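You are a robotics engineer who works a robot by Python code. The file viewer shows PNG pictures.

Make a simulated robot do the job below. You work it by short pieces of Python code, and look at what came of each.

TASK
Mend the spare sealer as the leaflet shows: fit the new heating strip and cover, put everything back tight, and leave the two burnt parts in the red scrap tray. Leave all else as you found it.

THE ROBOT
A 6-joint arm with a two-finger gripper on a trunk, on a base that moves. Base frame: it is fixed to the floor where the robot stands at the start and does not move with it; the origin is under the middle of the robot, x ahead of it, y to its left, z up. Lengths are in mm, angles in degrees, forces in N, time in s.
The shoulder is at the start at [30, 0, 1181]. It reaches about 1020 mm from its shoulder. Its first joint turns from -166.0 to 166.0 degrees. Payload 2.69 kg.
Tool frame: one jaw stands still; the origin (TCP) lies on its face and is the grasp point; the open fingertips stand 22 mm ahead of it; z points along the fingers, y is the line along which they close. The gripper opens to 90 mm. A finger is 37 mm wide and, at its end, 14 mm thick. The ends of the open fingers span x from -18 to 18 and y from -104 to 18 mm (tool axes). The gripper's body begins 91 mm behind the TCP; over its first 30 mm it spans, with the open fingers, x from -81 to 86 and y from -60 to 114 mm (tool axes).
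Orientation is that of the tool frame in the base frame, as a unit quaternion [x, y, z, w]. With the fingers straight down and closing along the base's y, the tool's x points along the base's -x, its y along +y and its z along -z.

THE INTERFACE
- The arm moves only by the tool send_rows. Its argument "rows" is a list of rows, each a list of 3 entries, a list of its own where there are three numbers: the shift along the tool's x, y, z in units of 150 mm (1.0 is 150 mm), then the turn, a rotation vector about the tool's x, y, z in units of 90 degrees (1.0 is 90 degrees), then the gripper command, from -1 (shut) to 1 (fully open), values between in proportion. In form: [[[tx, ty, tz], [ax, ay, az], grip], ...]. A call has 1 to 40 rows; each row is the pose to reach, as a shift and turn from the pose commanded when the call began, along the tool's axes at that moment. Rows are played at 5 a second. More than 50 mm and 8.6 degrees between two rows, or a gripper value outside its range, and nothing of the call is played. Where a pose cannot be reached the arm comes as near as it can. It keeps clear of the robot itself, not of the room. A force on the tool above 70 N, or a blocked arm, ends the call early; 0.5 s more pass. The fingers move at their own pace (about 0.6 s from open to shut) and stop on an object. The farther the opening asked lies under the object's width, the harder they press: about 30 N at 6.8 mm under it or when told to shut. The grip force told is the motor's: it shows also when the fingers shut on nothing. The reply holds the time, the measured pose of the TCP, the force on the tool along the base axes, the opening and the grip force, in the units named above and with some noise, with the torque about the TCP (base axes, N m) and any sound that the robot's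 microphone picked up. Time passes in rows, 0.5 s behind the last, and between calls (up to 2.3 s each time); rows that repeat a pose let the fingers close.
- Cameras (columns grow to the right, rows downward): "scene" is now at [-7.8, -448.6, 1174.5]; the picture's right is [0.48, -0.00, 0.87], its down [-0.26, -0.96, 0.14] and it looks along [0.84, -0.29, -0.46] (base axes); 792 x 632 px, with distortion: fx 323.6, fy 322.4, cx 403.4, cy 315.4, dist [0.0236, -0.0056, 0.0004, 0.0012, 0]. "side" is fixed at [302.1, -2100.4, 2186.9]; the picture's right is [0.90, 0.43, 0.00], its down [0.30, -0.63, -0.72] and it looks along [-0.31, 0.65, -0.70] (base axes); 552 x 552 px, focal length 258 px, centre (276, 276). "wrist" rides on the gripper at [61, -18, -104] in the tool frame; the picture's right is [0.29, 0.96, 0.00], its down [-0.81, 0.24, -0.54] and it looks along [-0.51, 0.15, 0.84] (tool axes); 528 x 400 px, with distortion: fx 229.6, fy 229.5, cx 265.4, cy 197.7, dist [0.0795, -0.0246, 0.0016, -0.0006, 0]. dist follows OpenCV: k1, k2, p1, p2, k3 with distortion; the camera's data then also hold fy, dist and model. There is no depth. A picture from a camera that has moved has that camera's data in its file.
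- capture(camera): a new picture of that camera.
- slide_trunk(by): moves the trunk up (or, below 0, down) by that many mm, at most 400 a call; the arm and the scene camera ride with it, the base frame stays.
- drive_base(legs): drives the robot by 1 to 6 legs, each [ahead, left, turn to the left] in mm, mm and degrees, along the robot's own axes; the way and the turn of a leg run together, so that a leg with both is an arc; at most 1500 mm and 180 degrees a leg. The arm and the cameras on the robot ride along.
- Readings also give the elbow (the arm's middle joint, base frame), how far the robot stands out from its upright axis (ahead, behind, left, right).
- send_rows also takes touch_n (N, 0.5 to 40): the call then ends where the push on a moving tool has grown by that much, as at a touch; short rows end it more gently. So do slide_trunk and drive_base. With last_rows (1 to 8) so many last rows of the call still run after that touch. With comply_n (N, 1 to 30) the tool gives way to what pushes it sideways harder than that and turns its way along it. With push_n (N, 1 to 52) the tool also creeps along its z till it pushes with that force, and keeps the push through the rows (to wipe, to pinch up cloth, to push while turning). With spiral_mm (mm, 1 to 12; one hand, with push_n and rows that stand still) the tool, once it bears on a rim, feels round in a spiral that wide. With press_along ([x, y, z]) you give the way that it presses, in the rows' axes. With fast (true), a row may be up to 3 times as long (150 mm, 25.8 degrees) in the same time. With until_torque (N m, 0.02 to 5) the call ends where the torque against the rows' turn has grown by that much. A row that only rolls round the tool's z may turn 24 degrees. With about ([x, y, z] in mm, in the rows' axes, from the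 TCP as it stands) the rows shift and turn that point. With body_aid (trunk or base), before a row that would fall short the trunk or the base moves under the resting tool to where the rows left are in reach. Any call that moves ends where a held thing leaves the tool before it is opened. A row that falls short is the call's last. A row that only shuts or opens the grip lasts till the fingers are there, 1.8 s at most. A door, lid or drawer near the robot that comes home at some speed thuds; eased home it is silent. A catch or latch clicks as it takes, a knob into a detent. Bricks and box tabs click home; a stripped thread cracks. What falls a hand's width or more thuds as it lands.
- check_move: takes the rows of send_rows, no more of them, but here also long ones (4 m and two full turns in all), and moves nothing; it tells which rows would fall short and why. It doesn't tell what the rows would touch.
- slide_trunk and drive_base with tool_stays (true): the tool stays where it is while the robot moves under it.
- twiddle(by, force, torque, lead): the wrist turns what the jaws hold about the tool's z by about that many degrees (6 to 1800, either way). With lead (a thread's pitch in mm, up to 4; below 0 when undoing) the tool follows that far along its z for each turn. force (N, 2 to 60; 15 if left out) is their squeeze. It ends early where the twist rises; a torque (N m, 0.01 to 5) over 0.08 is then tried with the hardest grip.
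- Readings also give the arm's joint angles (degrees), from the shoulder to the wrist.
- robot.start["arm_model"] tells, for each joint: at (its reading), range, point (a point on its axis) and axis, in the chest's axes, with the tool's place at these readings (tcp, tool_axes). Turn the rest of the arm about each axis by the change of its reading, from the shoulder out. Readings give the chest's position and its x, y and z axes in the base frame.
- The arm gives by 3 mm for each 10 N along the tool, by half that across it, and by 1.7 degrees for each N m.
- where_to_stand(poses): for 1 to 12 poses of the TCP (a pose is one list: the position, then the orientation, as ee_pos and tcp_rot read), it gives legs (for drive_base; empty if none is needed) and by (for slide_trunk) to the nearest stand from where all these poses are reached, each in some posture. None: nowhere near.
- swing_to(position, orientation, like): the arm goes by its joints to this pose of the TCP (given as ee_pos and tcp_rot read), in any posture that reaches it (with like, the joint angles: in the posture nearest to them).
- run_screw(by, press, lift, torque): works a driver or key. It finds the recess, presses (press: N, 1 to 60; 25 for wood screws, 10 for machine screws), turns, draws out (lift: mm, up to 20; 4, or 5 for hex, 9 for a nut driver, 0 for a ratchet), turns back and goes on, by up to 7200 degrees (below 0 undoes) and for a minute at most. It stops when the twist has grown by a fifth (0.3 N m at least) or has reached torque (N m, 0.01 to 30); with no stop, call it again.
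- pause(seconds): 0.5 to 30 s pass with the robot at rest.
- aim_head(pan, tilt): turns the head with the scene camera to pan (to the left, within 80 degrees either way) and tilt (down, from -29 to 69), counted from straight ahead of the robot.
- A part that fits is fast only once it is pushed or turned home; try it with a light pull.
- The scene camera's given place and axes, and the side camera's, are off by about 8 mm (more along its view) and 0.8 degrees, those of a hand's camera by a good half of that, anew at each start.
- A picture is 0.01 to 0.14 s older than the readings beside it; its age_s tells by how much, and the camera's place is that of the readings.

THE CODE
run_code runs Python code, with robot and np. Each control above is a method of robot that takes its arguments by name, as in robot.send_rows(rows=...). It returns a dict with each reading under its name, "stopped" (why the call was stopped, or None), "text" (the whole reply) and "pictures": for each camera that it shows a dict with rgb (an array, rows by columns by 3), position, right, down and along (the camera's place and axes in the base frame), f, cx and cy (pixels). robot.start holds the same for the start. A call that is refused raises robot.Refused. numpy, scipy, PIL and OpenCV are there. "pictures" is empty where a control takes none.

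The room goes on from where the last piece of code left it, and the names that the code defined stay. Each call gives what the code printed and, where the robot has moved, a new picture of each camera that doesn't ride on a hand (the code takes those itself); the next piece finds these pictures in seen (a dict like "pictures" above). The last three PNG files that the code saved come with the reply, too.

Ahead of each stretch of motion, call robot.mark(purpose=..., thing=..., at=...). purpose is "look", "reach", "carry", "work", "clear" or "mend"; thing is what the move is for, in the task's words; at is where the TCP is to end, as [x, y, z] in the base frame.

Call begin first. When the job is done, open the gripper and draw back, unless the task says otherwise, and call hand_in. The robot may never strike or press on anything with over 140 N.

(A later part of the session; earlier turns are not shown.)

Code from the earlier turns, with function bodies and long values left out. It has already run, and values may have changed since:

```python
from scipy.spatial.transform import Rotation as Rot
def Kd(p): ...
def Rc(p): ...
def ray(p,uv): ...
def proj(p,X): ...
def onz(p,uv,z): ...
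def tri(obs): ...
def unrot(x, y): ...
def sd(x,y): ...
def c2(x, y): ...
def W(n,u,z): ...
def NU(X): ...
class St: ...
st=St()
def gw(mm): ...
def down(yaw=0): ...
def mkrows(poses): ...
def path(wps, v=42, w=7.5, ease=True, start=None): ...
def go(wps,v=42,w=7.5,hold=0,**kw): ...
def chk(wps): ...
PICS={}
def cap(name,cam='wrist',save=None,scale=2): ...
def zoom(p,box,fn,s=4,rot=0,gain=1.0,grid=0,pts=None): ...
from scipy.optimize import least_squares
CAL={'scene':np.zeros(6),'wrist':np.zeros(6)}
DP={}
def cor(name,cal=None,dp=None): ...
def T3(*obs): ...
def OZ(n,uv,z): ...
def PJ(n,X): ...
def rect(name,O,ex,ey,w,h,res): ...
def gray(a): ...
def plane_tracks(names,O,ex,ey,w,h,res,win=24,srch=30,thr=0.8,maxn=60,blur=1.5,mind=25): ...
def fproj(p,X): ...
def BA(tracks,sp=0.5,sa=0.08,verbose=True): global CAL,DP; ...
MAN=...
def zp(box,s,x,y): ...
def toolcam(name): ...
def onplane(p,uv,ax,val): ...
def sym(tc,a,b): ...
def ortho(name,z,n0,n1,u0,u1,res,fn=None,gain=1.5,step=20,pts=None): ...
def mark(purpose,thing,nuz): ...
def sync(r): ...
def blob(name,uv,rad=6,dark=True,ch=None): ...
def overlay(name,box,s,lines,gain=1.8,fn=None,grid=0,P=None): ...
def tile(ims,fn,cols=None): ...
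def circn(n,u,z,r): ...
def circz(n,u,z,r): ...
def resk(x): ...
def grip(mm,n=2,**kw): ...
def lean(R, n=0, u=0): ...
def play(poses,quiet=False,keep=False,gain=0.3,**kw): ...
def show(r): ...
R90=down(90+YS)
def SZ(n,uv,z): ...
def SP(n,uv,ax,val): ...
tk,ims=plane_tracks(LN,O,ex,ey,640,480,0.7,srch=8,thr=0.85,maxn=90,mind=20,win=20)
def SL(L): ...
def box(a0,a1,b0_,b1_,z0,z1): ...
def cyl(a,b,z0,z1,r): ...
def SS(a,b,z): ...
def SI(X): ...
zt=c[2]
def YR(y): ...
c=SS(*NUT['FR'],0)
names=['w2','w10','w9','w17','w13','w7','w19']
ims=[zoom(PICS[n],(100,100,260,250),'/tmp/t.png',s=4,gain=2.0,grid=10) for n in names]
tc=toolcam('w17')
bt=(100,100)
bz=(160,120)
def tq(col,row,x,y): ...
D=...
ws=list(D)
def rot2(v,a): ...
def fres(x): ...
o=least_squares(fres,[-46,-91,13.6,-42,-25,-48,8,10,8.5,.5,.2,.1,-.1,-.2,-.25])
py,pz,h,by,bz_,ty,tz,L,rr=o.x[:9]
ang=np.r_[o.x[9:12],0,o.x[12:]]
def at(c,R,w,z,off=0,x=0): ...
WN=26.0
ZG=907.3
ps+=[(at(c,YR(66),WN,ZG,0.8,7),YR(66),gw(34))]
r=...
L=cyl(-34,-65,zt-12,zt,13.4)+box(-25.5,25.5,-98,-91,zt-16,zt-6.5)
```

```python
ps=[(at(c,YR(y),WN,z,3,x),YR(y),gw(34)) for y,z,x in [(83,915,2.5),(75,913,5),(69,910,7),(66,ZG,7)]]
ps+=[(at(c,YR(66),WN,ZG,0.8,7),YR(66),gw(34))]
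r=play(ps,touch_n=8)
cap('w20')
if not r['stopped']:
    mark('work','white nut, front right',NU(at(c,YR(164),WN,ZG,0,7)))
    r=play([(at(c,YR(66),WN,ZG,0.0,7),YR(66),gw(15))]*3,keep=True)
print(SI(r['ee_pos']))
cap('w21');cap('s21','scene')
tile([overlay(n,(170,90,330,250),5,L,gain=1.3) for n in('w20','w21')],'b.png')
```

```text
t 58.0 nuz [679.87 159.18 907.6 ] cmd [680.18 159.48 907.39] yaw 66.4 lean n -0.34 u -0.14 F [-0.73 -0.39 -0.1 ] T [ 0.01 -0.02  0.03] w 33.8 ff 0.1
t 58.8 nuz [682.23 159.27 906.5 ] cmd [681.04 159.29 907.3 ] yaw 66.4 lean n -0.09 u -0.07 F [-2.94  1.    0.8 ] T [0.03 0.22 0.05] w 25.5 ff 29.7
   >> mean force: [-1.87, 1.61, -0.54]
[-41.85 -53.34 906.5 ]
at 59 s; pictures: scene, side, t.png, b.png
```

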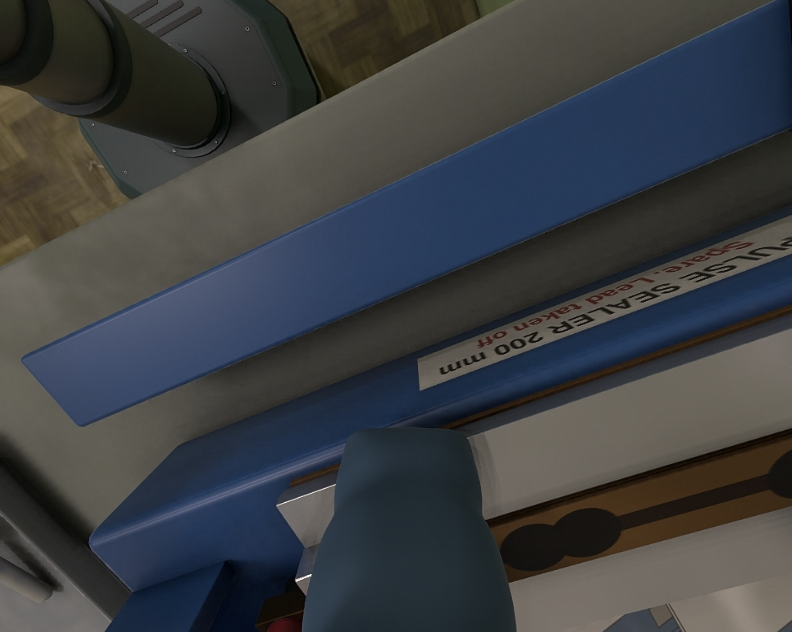

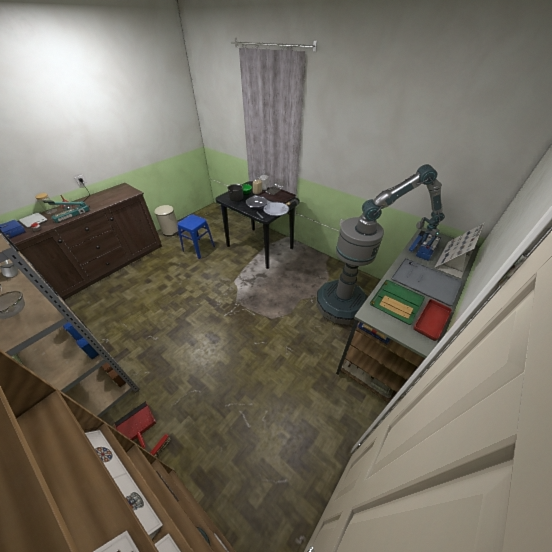

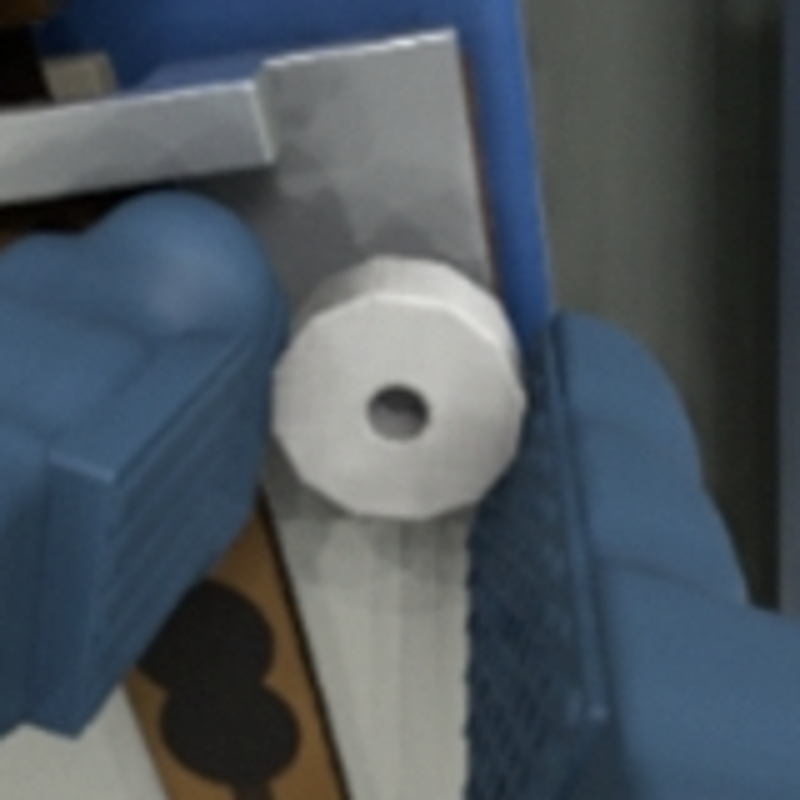

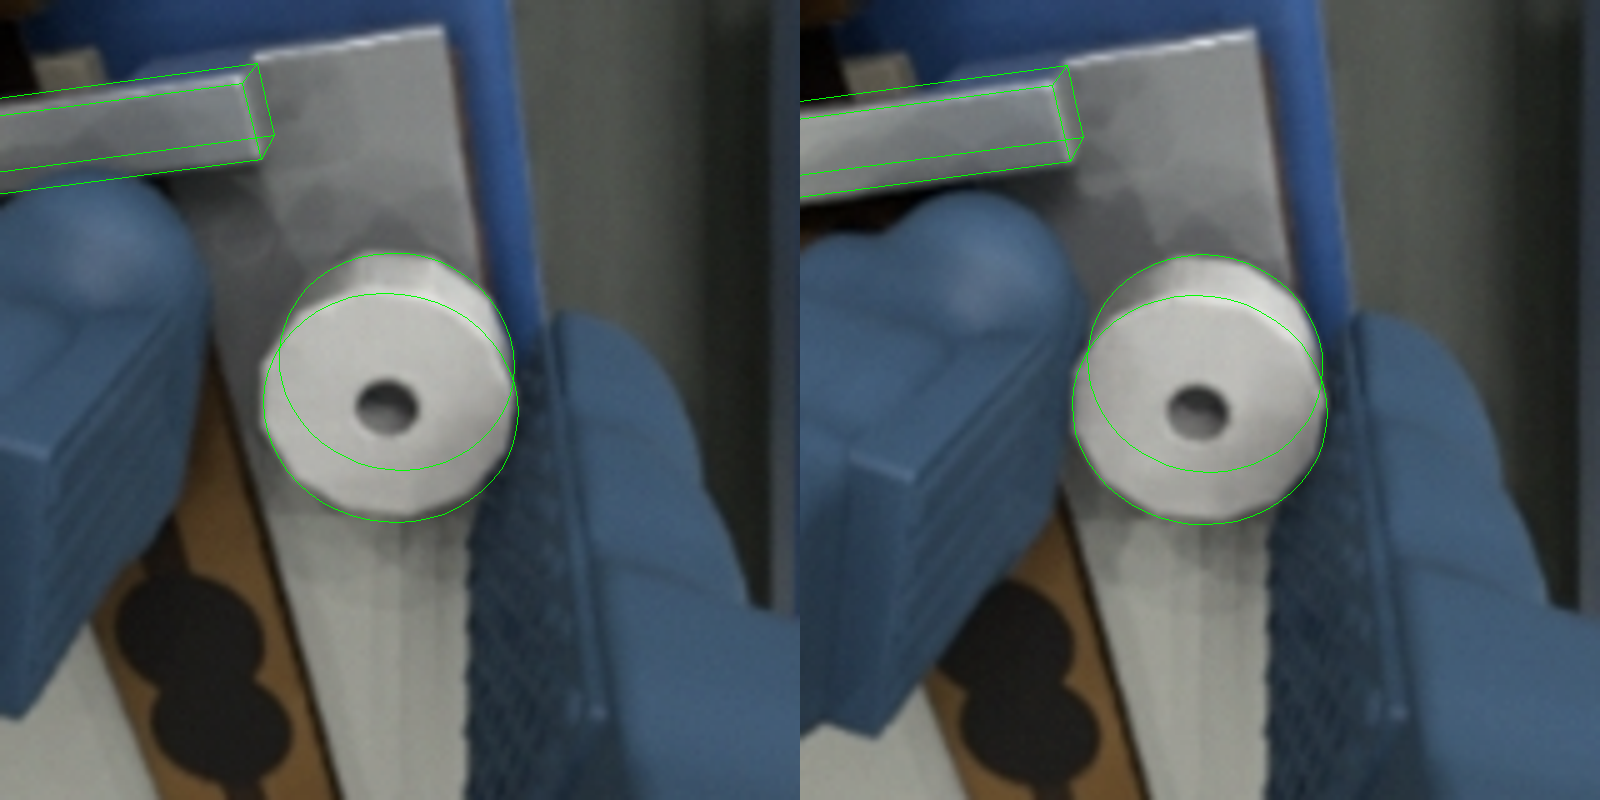

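```python
GC=gw(15)
r=play([(at(c,YR(y),25.6,ZG,0,7),YR(y),GC) for y in (69,73,78,84,90,96)],keep=True,until_torque=0.8)
cap('w22');cap('s22','scene')
if not r['stopped']:
    r=play([(at(c,YR(y),25.6,ZG+0.3*(y-96)/68,0,7),YR(y),GC) for y in np.linspace(96,164,10)[1:]],keep=True,until_torque=0.5)
cap('w23');cap('s23','scene')
tile([overlay(n,(170,90,330,250),5,L,gain=1.3) for n in('w22','w23')],'b.png')
```

```text
t 60.5 nuz [677.32 153.05 907.3 ] cmd [676.65 153.2  907.3 ] yaw 96.4 lean n -0.32 u -0.06 F [-3.2   0.42  0.5 ] T [ 0.01  0.19 -0.05] w 25.5 ff 29.9
t 62.6 nuz [680.54 138.08 906.1 ] cmd [679.95 137.22 907.6 ] yaw 164.6 lean n -0.11 u 0.00 F [-0.05  3.4  -0.4 ] T [-0.06  0.04  0.02] w 25.5 ff 29.7
at 63 s; pictures: scene, side, t.png, b.png
```

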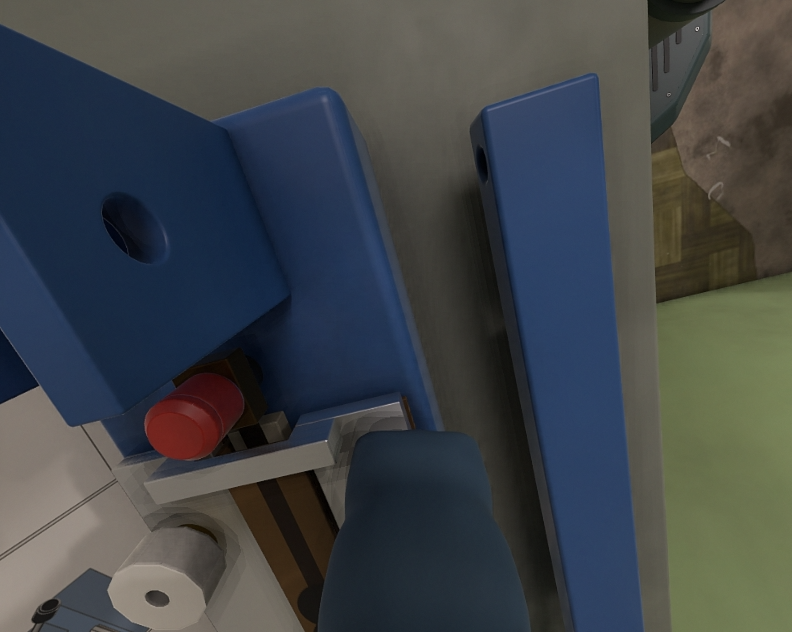

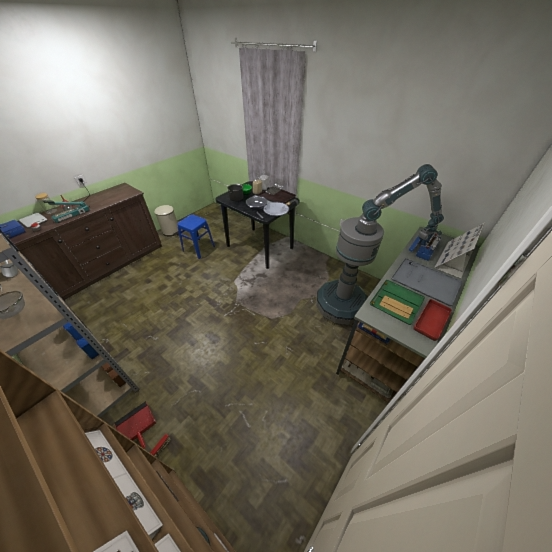

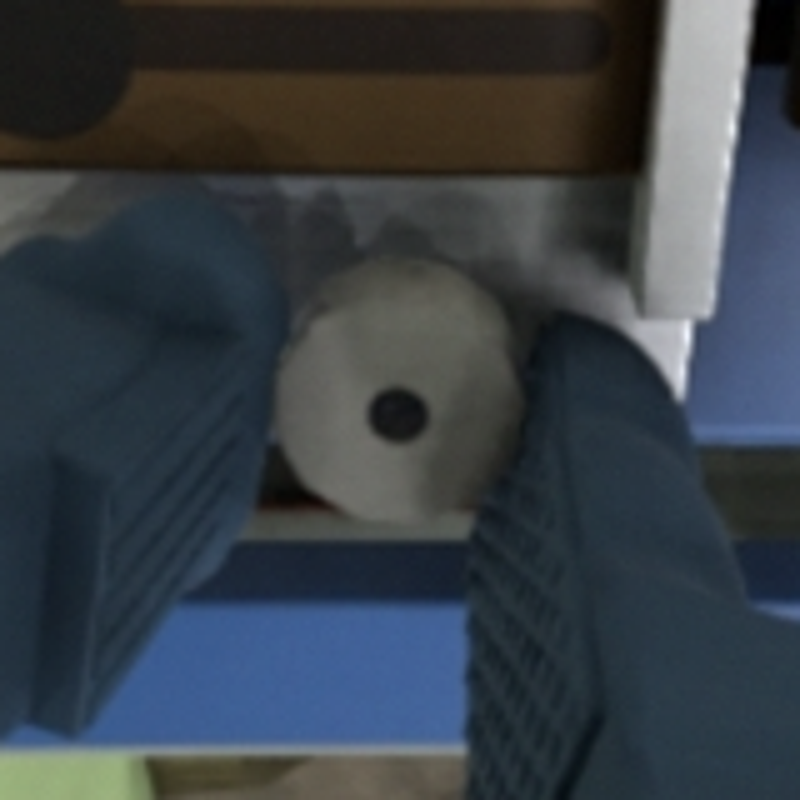

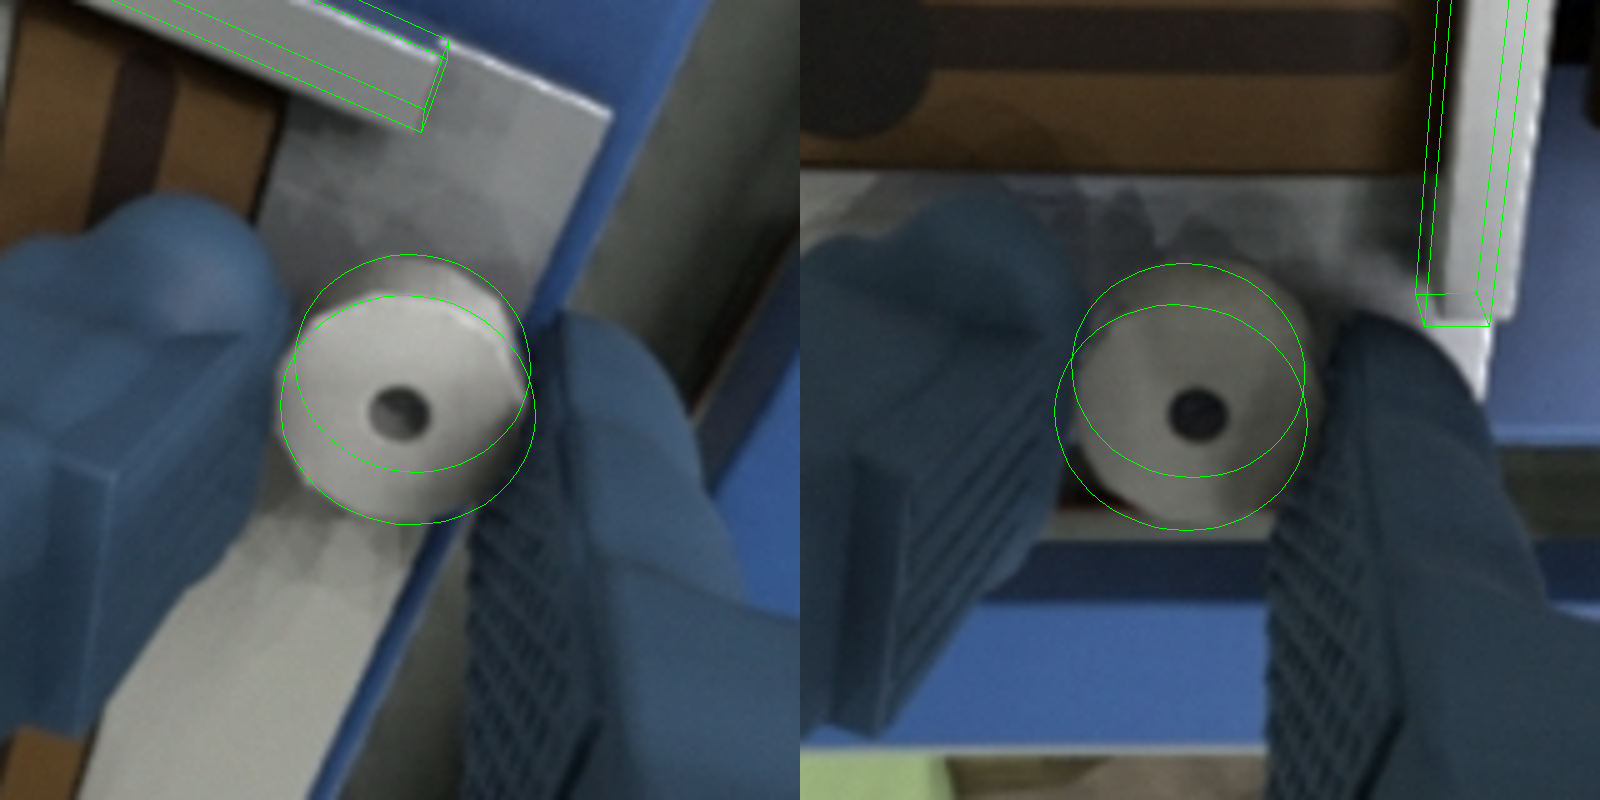

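```python
for n,p in PICS.items():
    if p['rgb'].shape[0]==400:
        R=Rot.from_quat(p['q']); d=R.inv().apply(np.array(p['position'])-p['ee']); M=R.inv().as_matrix()@Rc(p)
        if n=='w1': M0=M
        print(n,d,Rot.from_matrix(M@M0.T).as_rotvec(degrees=True))
for n in ('w21','w22','w23'):
    b=blob(n,(249.3,171.8),9); print(n,b,SZ(n,b,zt),onplane(toolcam(n),b,2,8.3))
```

```text
w1 [  60.54  -17.82 -105.6 ] [0. 0. 0.]
w2 [  61.    -18.79 -103.72] [-0.04  0.03  0.07]
w3 [  59.83  -18.67 -102.4 ] [ 0.04 -0.06  0.08]
w4 [  59.38  -19.05 -103.58] [0.04 0.04 0.09]
w5 [  60.13  -18.47 -104.13] [ 0.04 -0.19  0.16]
w6 [  61.55  -18.64 -103.09] [-0.07 -0.08  0.02]
w7 [  59.93  -18.53 -104.3 ] [-0.14 -0.1   0.09]
w8 [  59.2   -19.29 -102.51] [0.11 0.03 0.2 ]
w9 [  60.11  -17.92 -102.7 ] [ 0.15 -0.02 -0.03]
w10 [  61.14  -18.54 -104.86] [-0.1  -0.07  0.11]
w11 [  61.81  -20.97 -105.42] [ 0.06 -0.02  0.1 ]
w12 [  61.89  -21.05 -102.49] [-0.01  0.08  0.08]
w13 [  60.49  -20.44 -103.6 ] [ 0.01 -0.01  0.14]
w14 [  61.75  -20.67 -103.81] [-0.06  0.12  0.09]
w15 [  62.21  -20.07 -104.21] [-0.04  0.05  0.07]
w16 [  62.22  -20.07 -103.48] [ 0.06 -0.15  0.17]
w17 [  61.    -18.91 -103.3 ] [-0.1  -0.25  0.03]
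w18 [  61.87  -20.05 -103.54] [-0.06 -0.03  0.17]
w19 [  61.09  -19.66 -103.63] [0.12 0.09 0.08]
w20 [  61.    -19.87 -103.11] [ 0.01 -0.15  0.1 ]
w21 [  61.83  -18.82 -103.91] [-0.08 -0.11  0.12]
w22 [  60.79  -19.8  -103.09] [ 0.03 -0.07  0.01]
w23 [  62.89  -16.95 -105.13] [-0.04 -0.1   0.14]
w21 (249.38635993264162, 171.84047544679228) [-34.01 -65.65 898.73] [  7.78 -12.14   8.3 ]
w22 (249.91236127057022, 172.3090955479015) [-33.23 -65.11 898.73] [  7.06 -12.97   8.3 ]
w23 (249.43017914561327, 172.5762230133211) [-32.9  -66.94 898.73] [  7.84 -10.16   8.3 ]
at 63 s; pictures: none, as the robot has not moved
```

```python
import copy
wn=[n for n,p in PICS.items() if p['rgb'].shape[0]==400]
off=np.mean([Rot.from_quat(PICS[n]['q']).inv().apply(np.array(PICS[n]['position'])-PICS[n]['ee']) for n in wn],0); print(off)
def delta(n):
    p=PICS[n]; return p['ee']+Rot.from_quat(p['q']).apply(off)-np.array(p['position'])
for n in ('w18','w20'): 
    pass
MAN['FR']['w18']=blob('w18',(246.3,175.5),8); MAN['FR']['w20']=blob('w20',(246.9,171.3),9)
MAN['FR']['w21']=blob('w21',(249.3,171.8),9);MAN['FR']['w22']=blob('w22',(249.3,171.8),9);MAN['FR']['w23']=blob('w23',(249.3,171.8),9)
bq=(170,90)
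MAN['frameFR'].update({'w20':zp(bq,5,442,27),'w21':zp(bq,5,454,32),'w22':zp(bq,5,611,112),'w18':zp((170,110),7,779,46),'s18':(306,450.8)})
MAN['brRF_out'].update({'w23':zp(bq,5,714,318),'s18':(301.2,523.3)})
TR=list(MAN.values())+tk
keepCAL=copy.deepcopy(CAL)
X,err=BA(TR,sp=1.5,verbose=False)
for n in wn:
    if n in DP: print(n,NU(DP[n][:3]),NU(delta(n)), NU(DP[n][:3]-delta(n)))
for n in DP:
    if n not in wn: print(n,NU(DP[n][:3]))
```

```text
[  61.03  -19.26 -103.72]
CAL {'scene': array([-1.59,  8.79,  7.81,  0.25, -0.27, -0.67]), 'wrist': array([-0.85, -1.29,  1.53, -0.28, -0.2 ,  0.72])} 
sd [0.66 0.59 1.12 0.05 0.06 0.09 0.55 0.75 1.1  0.08 0.06 0.09]
w1 [-0.18 -0.46  0.  ] [-0.5  -1.44 -1.88] [0.32 0.98 1.88]
w2 [0.44 0.3  0.23] [-0.03 -0.47 -0.  ] [0.47 0.77 0.23]
w3 [-0.88  0.25 -0.08] [-1.21 -0.59  1.32] [ 0.33  0.84 -1.4 ]
w4 [-0.15 -0.89  0.1 ] [-1.65 -0.23  0.14] [ 1.49 -0.67 -0.04]
w5 [-0.7  -0.89 -1.02] [-0.9  -0.79 -0.4 ] [ 0.2  -0.1  -0.61]
w7 [-0.26 -0.63 -0.15] [-1.11 -0.73 -0.57] [0.85 0.1  0.43]
w10 [0.7  0.11 0.12] [ 0.73  0.12 -1.13] [-0.03 -0.01  1.24]
w11 [-1.1  -0.27 -0.49] [-1.71  0.78 -1.69] [ 0.61 -1.06  1.2 ]
w13 [-1.22 -0.15  0.71] [-1.17 -0.54  0.13] [-0.04  0.4   0.59]
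w17 [-0.72  0.05 -0.54] [ 0.35 -0.02  0.43] [-1.07  0.07 -0.97]
w18 [-0.26  0.79  0.72] [-0.8   0.83  0.19] [ 0.54 -0.04  0.53]
w20 [-0.18  0.3   0.62] [-0.57  0.22  0.61] [0.39 0.08 0.01]
w21 [ 0.01 -0.01  0.49] [ 0.73  0.56 -0.19] [-0.72 -0.56  0.67]
w22 [-0.54 -0.6   0.37] [-0.5  -0.3   0.64] [-0.04 -0.3  -0.26]
w23 [-0.99  1.73 -1.37] [-1.18  2.73 -1.41] [ 0.19 -1.    0.04]
s3 [ 0.66 -0.44 -0.81]
s4 [-0.32 -0.39 -0.89]
s5 [-0.05  0.44 -0.33]
s6 [0.79 0.59 0.13]
s7 [0.82 0.65 0.23]
s8 [0.67 0.59 0.36]
s10 [ 0.62 -0.38  0.25]
s9 [1.06 0.73 0.26]
s11 [ 0.56 -0.46  0.4 ]
s13 [ 0.6  -0.37  0.22]
s17 [ 0.51 -0.48  0.15]
s18 [ 0.09 -0.11  0.3 ]
at 63 s; pictures: none, as the robot has not moved
```

```python
MAN['FR'].pop('w23');MAN['FR'].pop('w22')
for n in wn:
    if not PICS[n].get('fixed'):
        PICS[n]['position']=np.array(PICS[n]['position'])+0.7*delta(n); PICS[n]['fixed']=True
DP.clear(); TR=list(MAN.values())+tk; X,err=BA(TR,sp=0.5,verbose=False)
cN=np.mean([NU(X[i]) for i in range(4)],0); print(cN,[SI(X[i]) for i in range(4)])
print({n:NU(DP[n][:3]).round(1).tolist() for n in DP})
_cap=cap
def cap(name,cam='wrist',**k):
    p=_cap(name,cam,**k); DP.pop(name,None)
    if cam=='wrist': p['position']=np.array(p['position'])+0.7*delta(name); p['fixed']=True
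    return p
ABOUT=[None]
def mkrows(poses):
    rows=[]; ab=np.zeros(3) if ABOUT[0] is None else np.array(ABOUT[0],float)
    for p,R,g in poses:
        t=st.R.inv().apply(np.array(p)+R.apply(ab)-st.p-st.R.apply(ab))/150
        a=(st.R.inv()*R).as_rotvec(degrees=True)/90
        rows.append([[float(x) for x in t],[float(x) for x in a],float(g)])
    return rows
def playab(poses,ab,**kw):
    ABOUT[0]=ab
    try: return play(poses,about=[float(v) for v in ab],**kw)
    finally: ABOUT[0]=None
GO=gw(33)
def stroke(c,x,ya,yb,z0,z1,pull=0,n=5,w=25.6,first=False,**kw):
    # from holding at yaw yb: open, go back to ya, shut, turn to yb again
    ps=[]
    if not first:
        ps+=[(st.p,st.R,GO)]
        for k,y in enumerate(np.linspace(yb,ya,n+1)): ps.append((at(c,YR(y),w,z0,2.6,x),YR(y),GO))
    ps+=[(at(c,YR(ya),w,z0,0.0,x),YR(ya),GO),(at(c,YR(ya),w,z0,0,x),YR(ya),GC)]
    for f in np.linspace(0,1,n+1)[1:]:
        y=ya+(yb-ya)*f; ps.append((at(c,YR(y),w,z0+(z1-z0)*f+pull*f**2,0,x),YR(y),GC))
    ps+=[ps[-1]]
    return playab(ps,[x,-w/2,0],keep=True,**kw)
c=W(690.6,147.8,0)
try:
    r=stroke(c,7,66,164,ZG,ZG+0.4,pull=2.5)
except robot.Refused as e: print('REFUSED',e)
```

```text
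CAL {'scene': array([-1.66,  8.42,  7.64,  0.24, -0.31, -0.67]), 'wrist': array([-0.38, -1.25,  1.5 , -0.27, -0.2 ,  0.72])} 
sd [0.29 0.26 0.53 0.04 0.05 0.06 0.25 0.39 0.55 0.07 0.05 0.07]
[723.52 212.76 899.1 ] [array([-34.16, -65.08, 898.98]), array([-34.18,  64.85, 899.07]), array([ 33.71, -65.05, 899.18]), array([ 33.76,  64.85, 899.17])]
{'s10': [0.3, -0.1, 0.1], 's11': [0.3, -0.2, 0.2], 's13': [0.3, -0.1, 0.1], 's17': [0.2, -0.2, 0.1], 's18': [-0.0, -0.0, -0.0], 's3': [0.2, 0.0, -0.3], 's4': [-0.2, -0.3, -0.4], 's5': [-0.2, 0.2, -0.3], 's6': [0.4, 0.2, 0.0], 's7': [0.4, 0.3, 0.1], 's8': [0.3, 0.3, 0.2], 's9': [0.5, 0.4, 0.2], 'w1': [-0.1, -0.1, 0.5], 'w10': [0.1, 0.1, 0.5], 'w11': [0.0, -0.1, -0.1], 'w13': [-0.3, 0.3, 0.1], 'w17': [-0.8, 0.1, -0.6], 'w18': [0.1, 0.3, 0.2], 'w2': [0.1, 0.2, 0.1], 'w20': [0.1, 0.1, 0.0], 'w21': [-0.5, -0.3, 0.0], 'w22': [-0.3, -0.2, 0.0], 'w23': [-0.3, 0.4, 0.0], 'w3': [-0.3, 0.3, -0.7], 'w4': [0.2, -0.6, 0.1], 'w5': [-0.4, -0.6, -0.5], 'w7': [-0.0, -0.3, 0.1]}
REFUSED row 3 steps farther than a row can; nothing moved
at 63 s; pictures: scene, side
```

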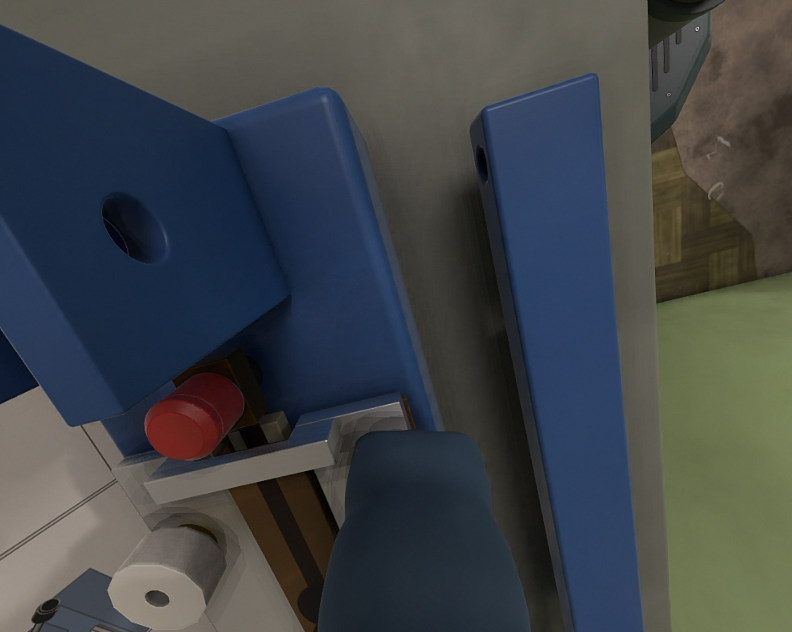

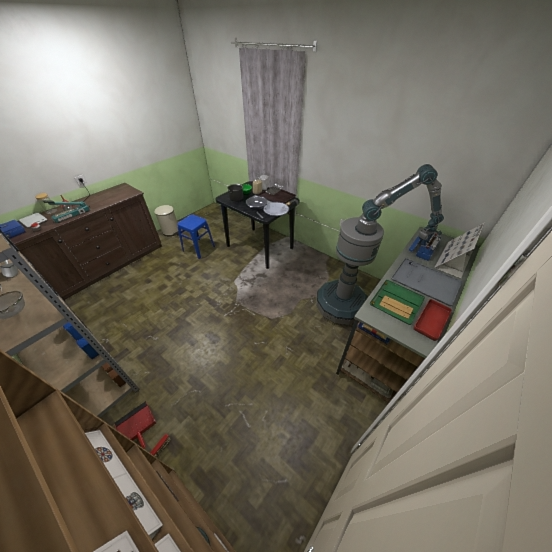

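```python
S0n,S0u,zt=cN
def stroke(c,x,ya,yb,z0,z1,pull=0,n=7,nb=6,w=25.6,first=False,gc=None,**kw):
    ps=[]; gc=GC if gc is None else gc
    if not first:
        ps+=[(st.p,st.R,GO)]
        for k,y in enumerate(np.linspace(yb,ya,nb+1)): ps.append((at(c,YR(y),w,z0,2.6,x),YR(y),GO))
        ps+=[(at(c,YR(ya),w,z0,0.0,x),YR(ya),GO)]
    ps+=[(at(c,YR(ya),w,z0,0,x),YR(ya),gc)]
    for f in np.linspace(0,1,n+1)[1:]:
        y=ya+(yb-ya)*f; ps.append((at(c,YR(y),w,z0+(z1-z0)*f+pull*f**2,0,x),YR(y),gc))
    ps+=[ps[-1]]
    return play(ps,keep=True,fast=True,**kw)
def nutc(r,x=7,w=25.6):
    return SI(np.array(r['ee_pos'])+Rot.from_quat(r['tcp_rot']).apply([x,-w/2,0]))
c=SS(-33.6,-64.9,0)
r=stroke(c,7,66,164,ZG,ZG+0.4,pull=2.5); print(nutc(r))
cap('w24');cap('s24','scene')
tile([overlay(n,(170,90,330,250),5,L,gain=1.6) for n in('w23','w24')],'b.png')
```

```text
t 67.1 nuz [680.54 138.08 906.2 ] cmd [680.14 137.22 910.2 ] yaw 164.6 lean n -0.00 u -0.11 F [ 1.2  -1.04 -8.6 ] T [-0.16  0.13 -0.03] w 25.5 ff 30.3
[-33.24 -63.99 906.18]
at 67 s; pictures: scene, side, t.png, b.png
```

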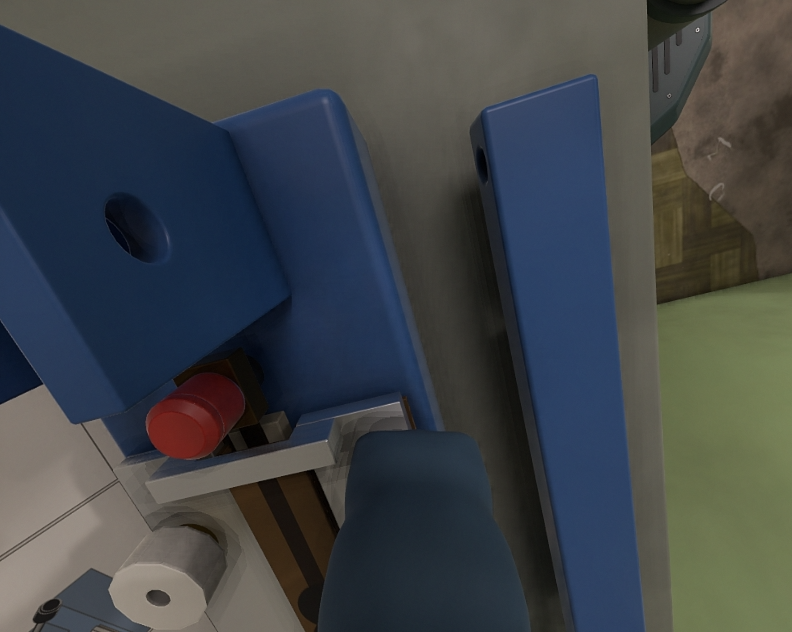

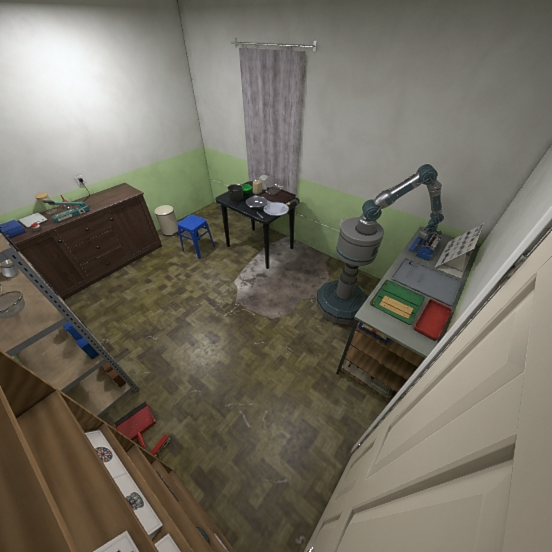

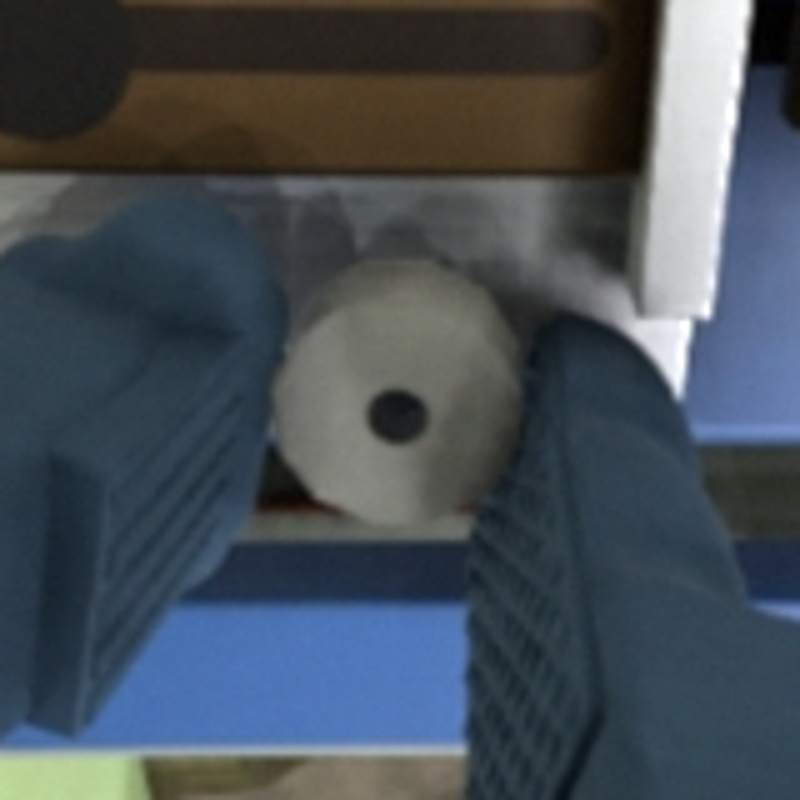

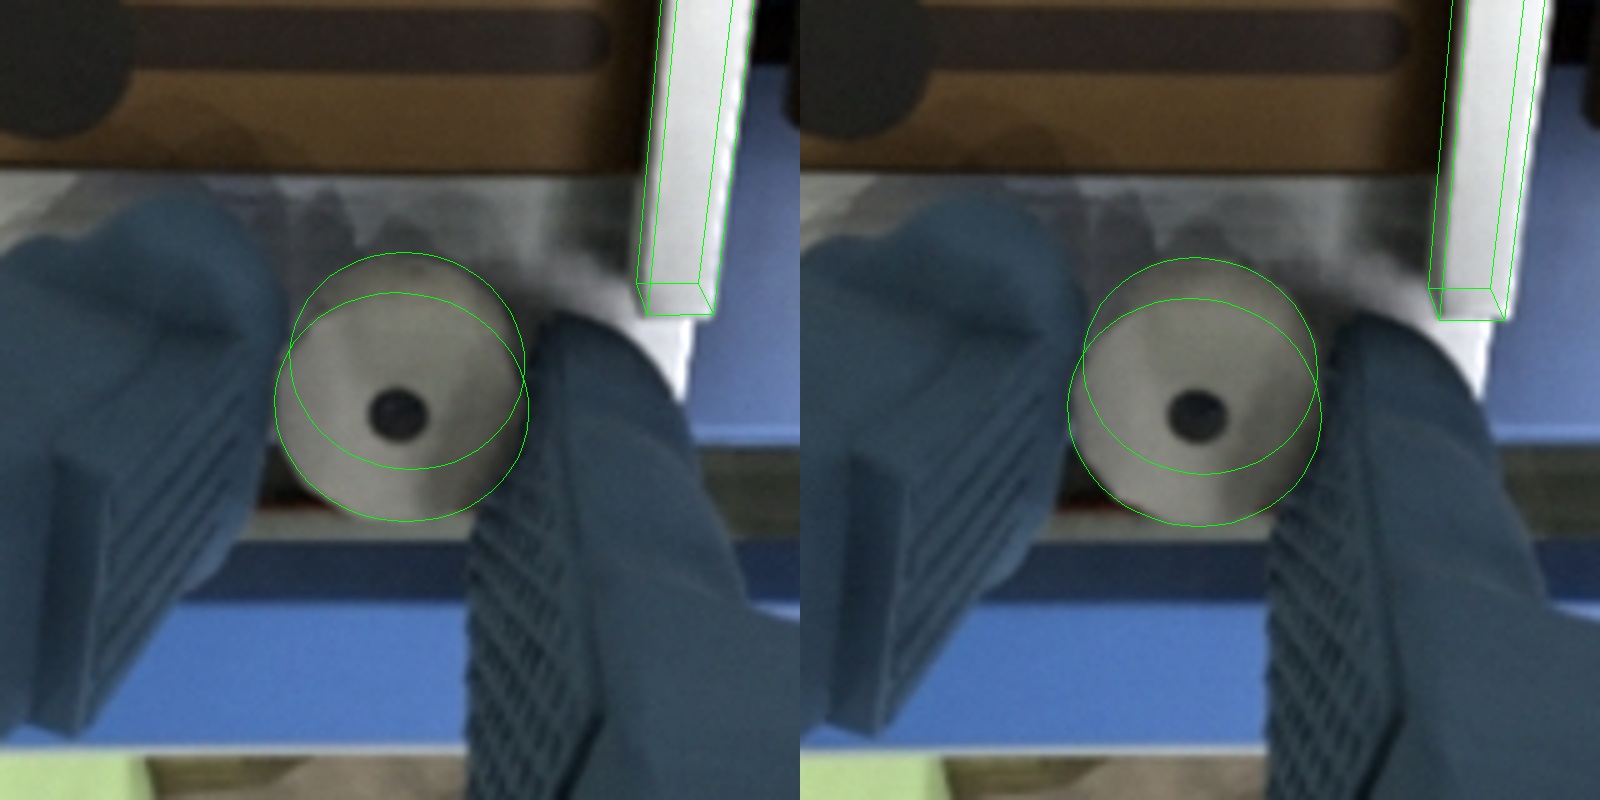

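```python
def nuth(name,guess=(249.5,172.5)):
    b=blob(name,guess,9); return b
log=[]
z=ZG+0.3
for k in range(4):
    r=stroke(c,7,72,162,z,z+0.3,pull=1.5,n=6,quiet=True)
    cap('tmp'); b=nuth('tmp')
    print(k,r['clock'],nutc(r),NU(r['force']),NU(r['wrist_torque']),r['grip_width'],np.round(b,2),r['stopped'],[l for l in r['text'].split('\n') if 'sound' in l or 'mean' in l])
    if r['stopped'] or r['force'][2]>-2 or r['grip_width']<23: break
    z+=0.3
cap('w25');cap('s25','scene')
tile([overlay(n,(170,90,330,250),5,L,gain=1.6) for n in('w24','w25')],'b.png')
```

```text
0 71.7 [-31.87 -63.75 907.8 ] [-0.67  1.79 -2.2 ] [-0.18  0.19 -0.03] 25.5 [249.44 171.74] None []
1 76.2 [-32.22 -63.61 907.6 ] [-5.46  0.35 -2.3 ] [-0.16  0.25  0.03] 25.5 [249.66 171.3 ] None []
2 80.8 [-33.27 -63.97 906.52] [-2.58  1.61 -3.  ] [-0.1   0.22  0.01] 25.5 [249.43 172.69] None []
3 86.0 [-32.06 -64.54 909.18] [-1.72  0.28 -3.3 ] [-0.13  0.18  0.02] 25.2 [249.63 171.93] None []
at 86 s; pictures: scene, side, t.png, b.png
```

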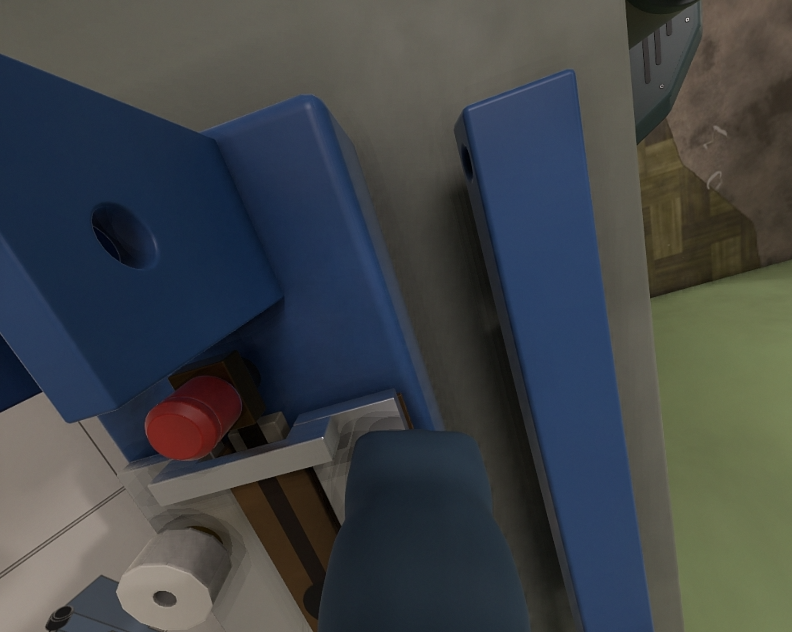

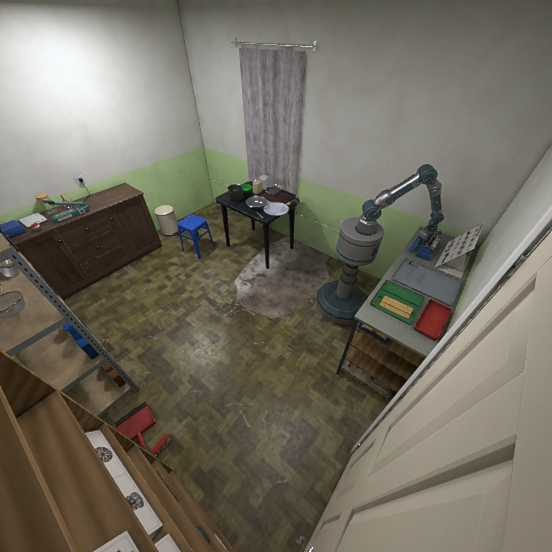

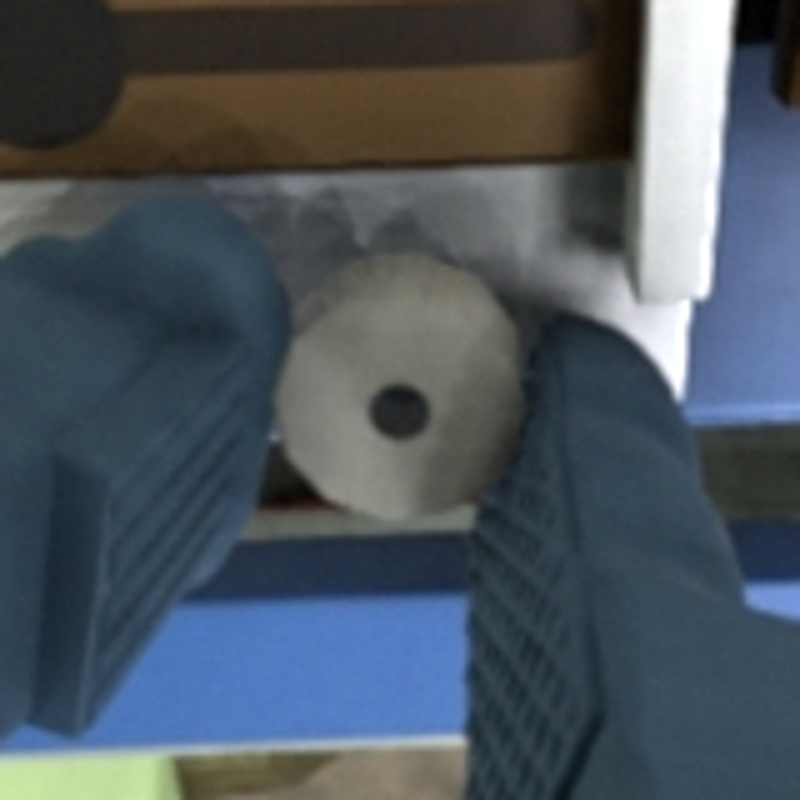

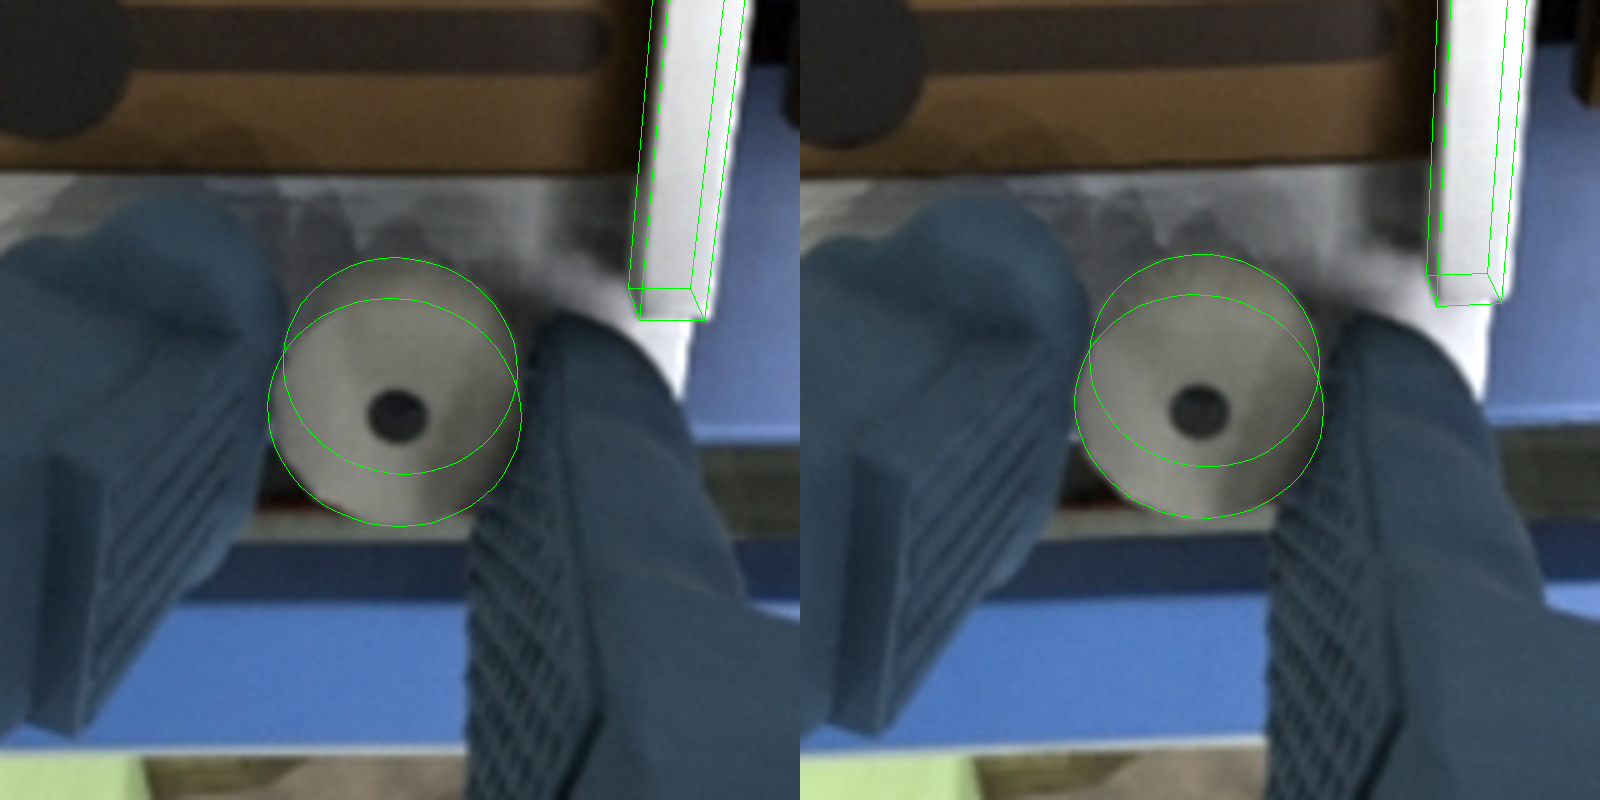

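```python
c=SS(-33.3,-64.6,0)
for k in range(4):
    z+=0.25
    r=stroke(c,7,72,162,z,z+0.3,pull=2.3,n=6,quiet=True)
    cap('tmp'); b=nuth('tmp')
    print(k,r['clock'],nutc(r),NU(st.p)[2],NU(r['force']),NU(r['wrist_torque']),r['grip_width'],np.round(b,2),r['stopped'],[l for l in r['text'].split('\n') if 'sound' in l or 'mean' in l])
    if r['stopped'] or r['force'][2]>-2 or r['grip_width']<23: break
cap('w26');cap('s26','scene')
tile([overlay(n,(170,90,330,250),5,L,gain=1.6) for n in('w25','w26')],'b.png')
```

```text
0 90.9 [-31.58 -64.76 909.2 ] 911.6499999999996 [ 0.26 -3.03 -6.8 ] [-0.08  0.15 -0.08] 25.5 [249.34 172.93] None []
1 96.6 [-33.48 -63.38 910.22] 911.8999999999996 [-1.77 -0.35 -3.3 ] [-0.13  0.18  0.  ] 25.5 [249.57 171.27] None []
2 101.3 [-33.41 -63.39 910.1 ] 912.1499999999996 [-1.6   0.62 -6.  ] [-0.13  0.2  -0.01] 25.5 [249.51 171.78] None []
3 105.8 [-33.32 -63.36 910.12] 912.3999999999996 [-0.26 -1.41 -6.9 ] [-0.15  0.21 -0.03] 25.5 [249.56 172.19] None []
at 106 s; pictures: scene, side, t.png, b.png
```

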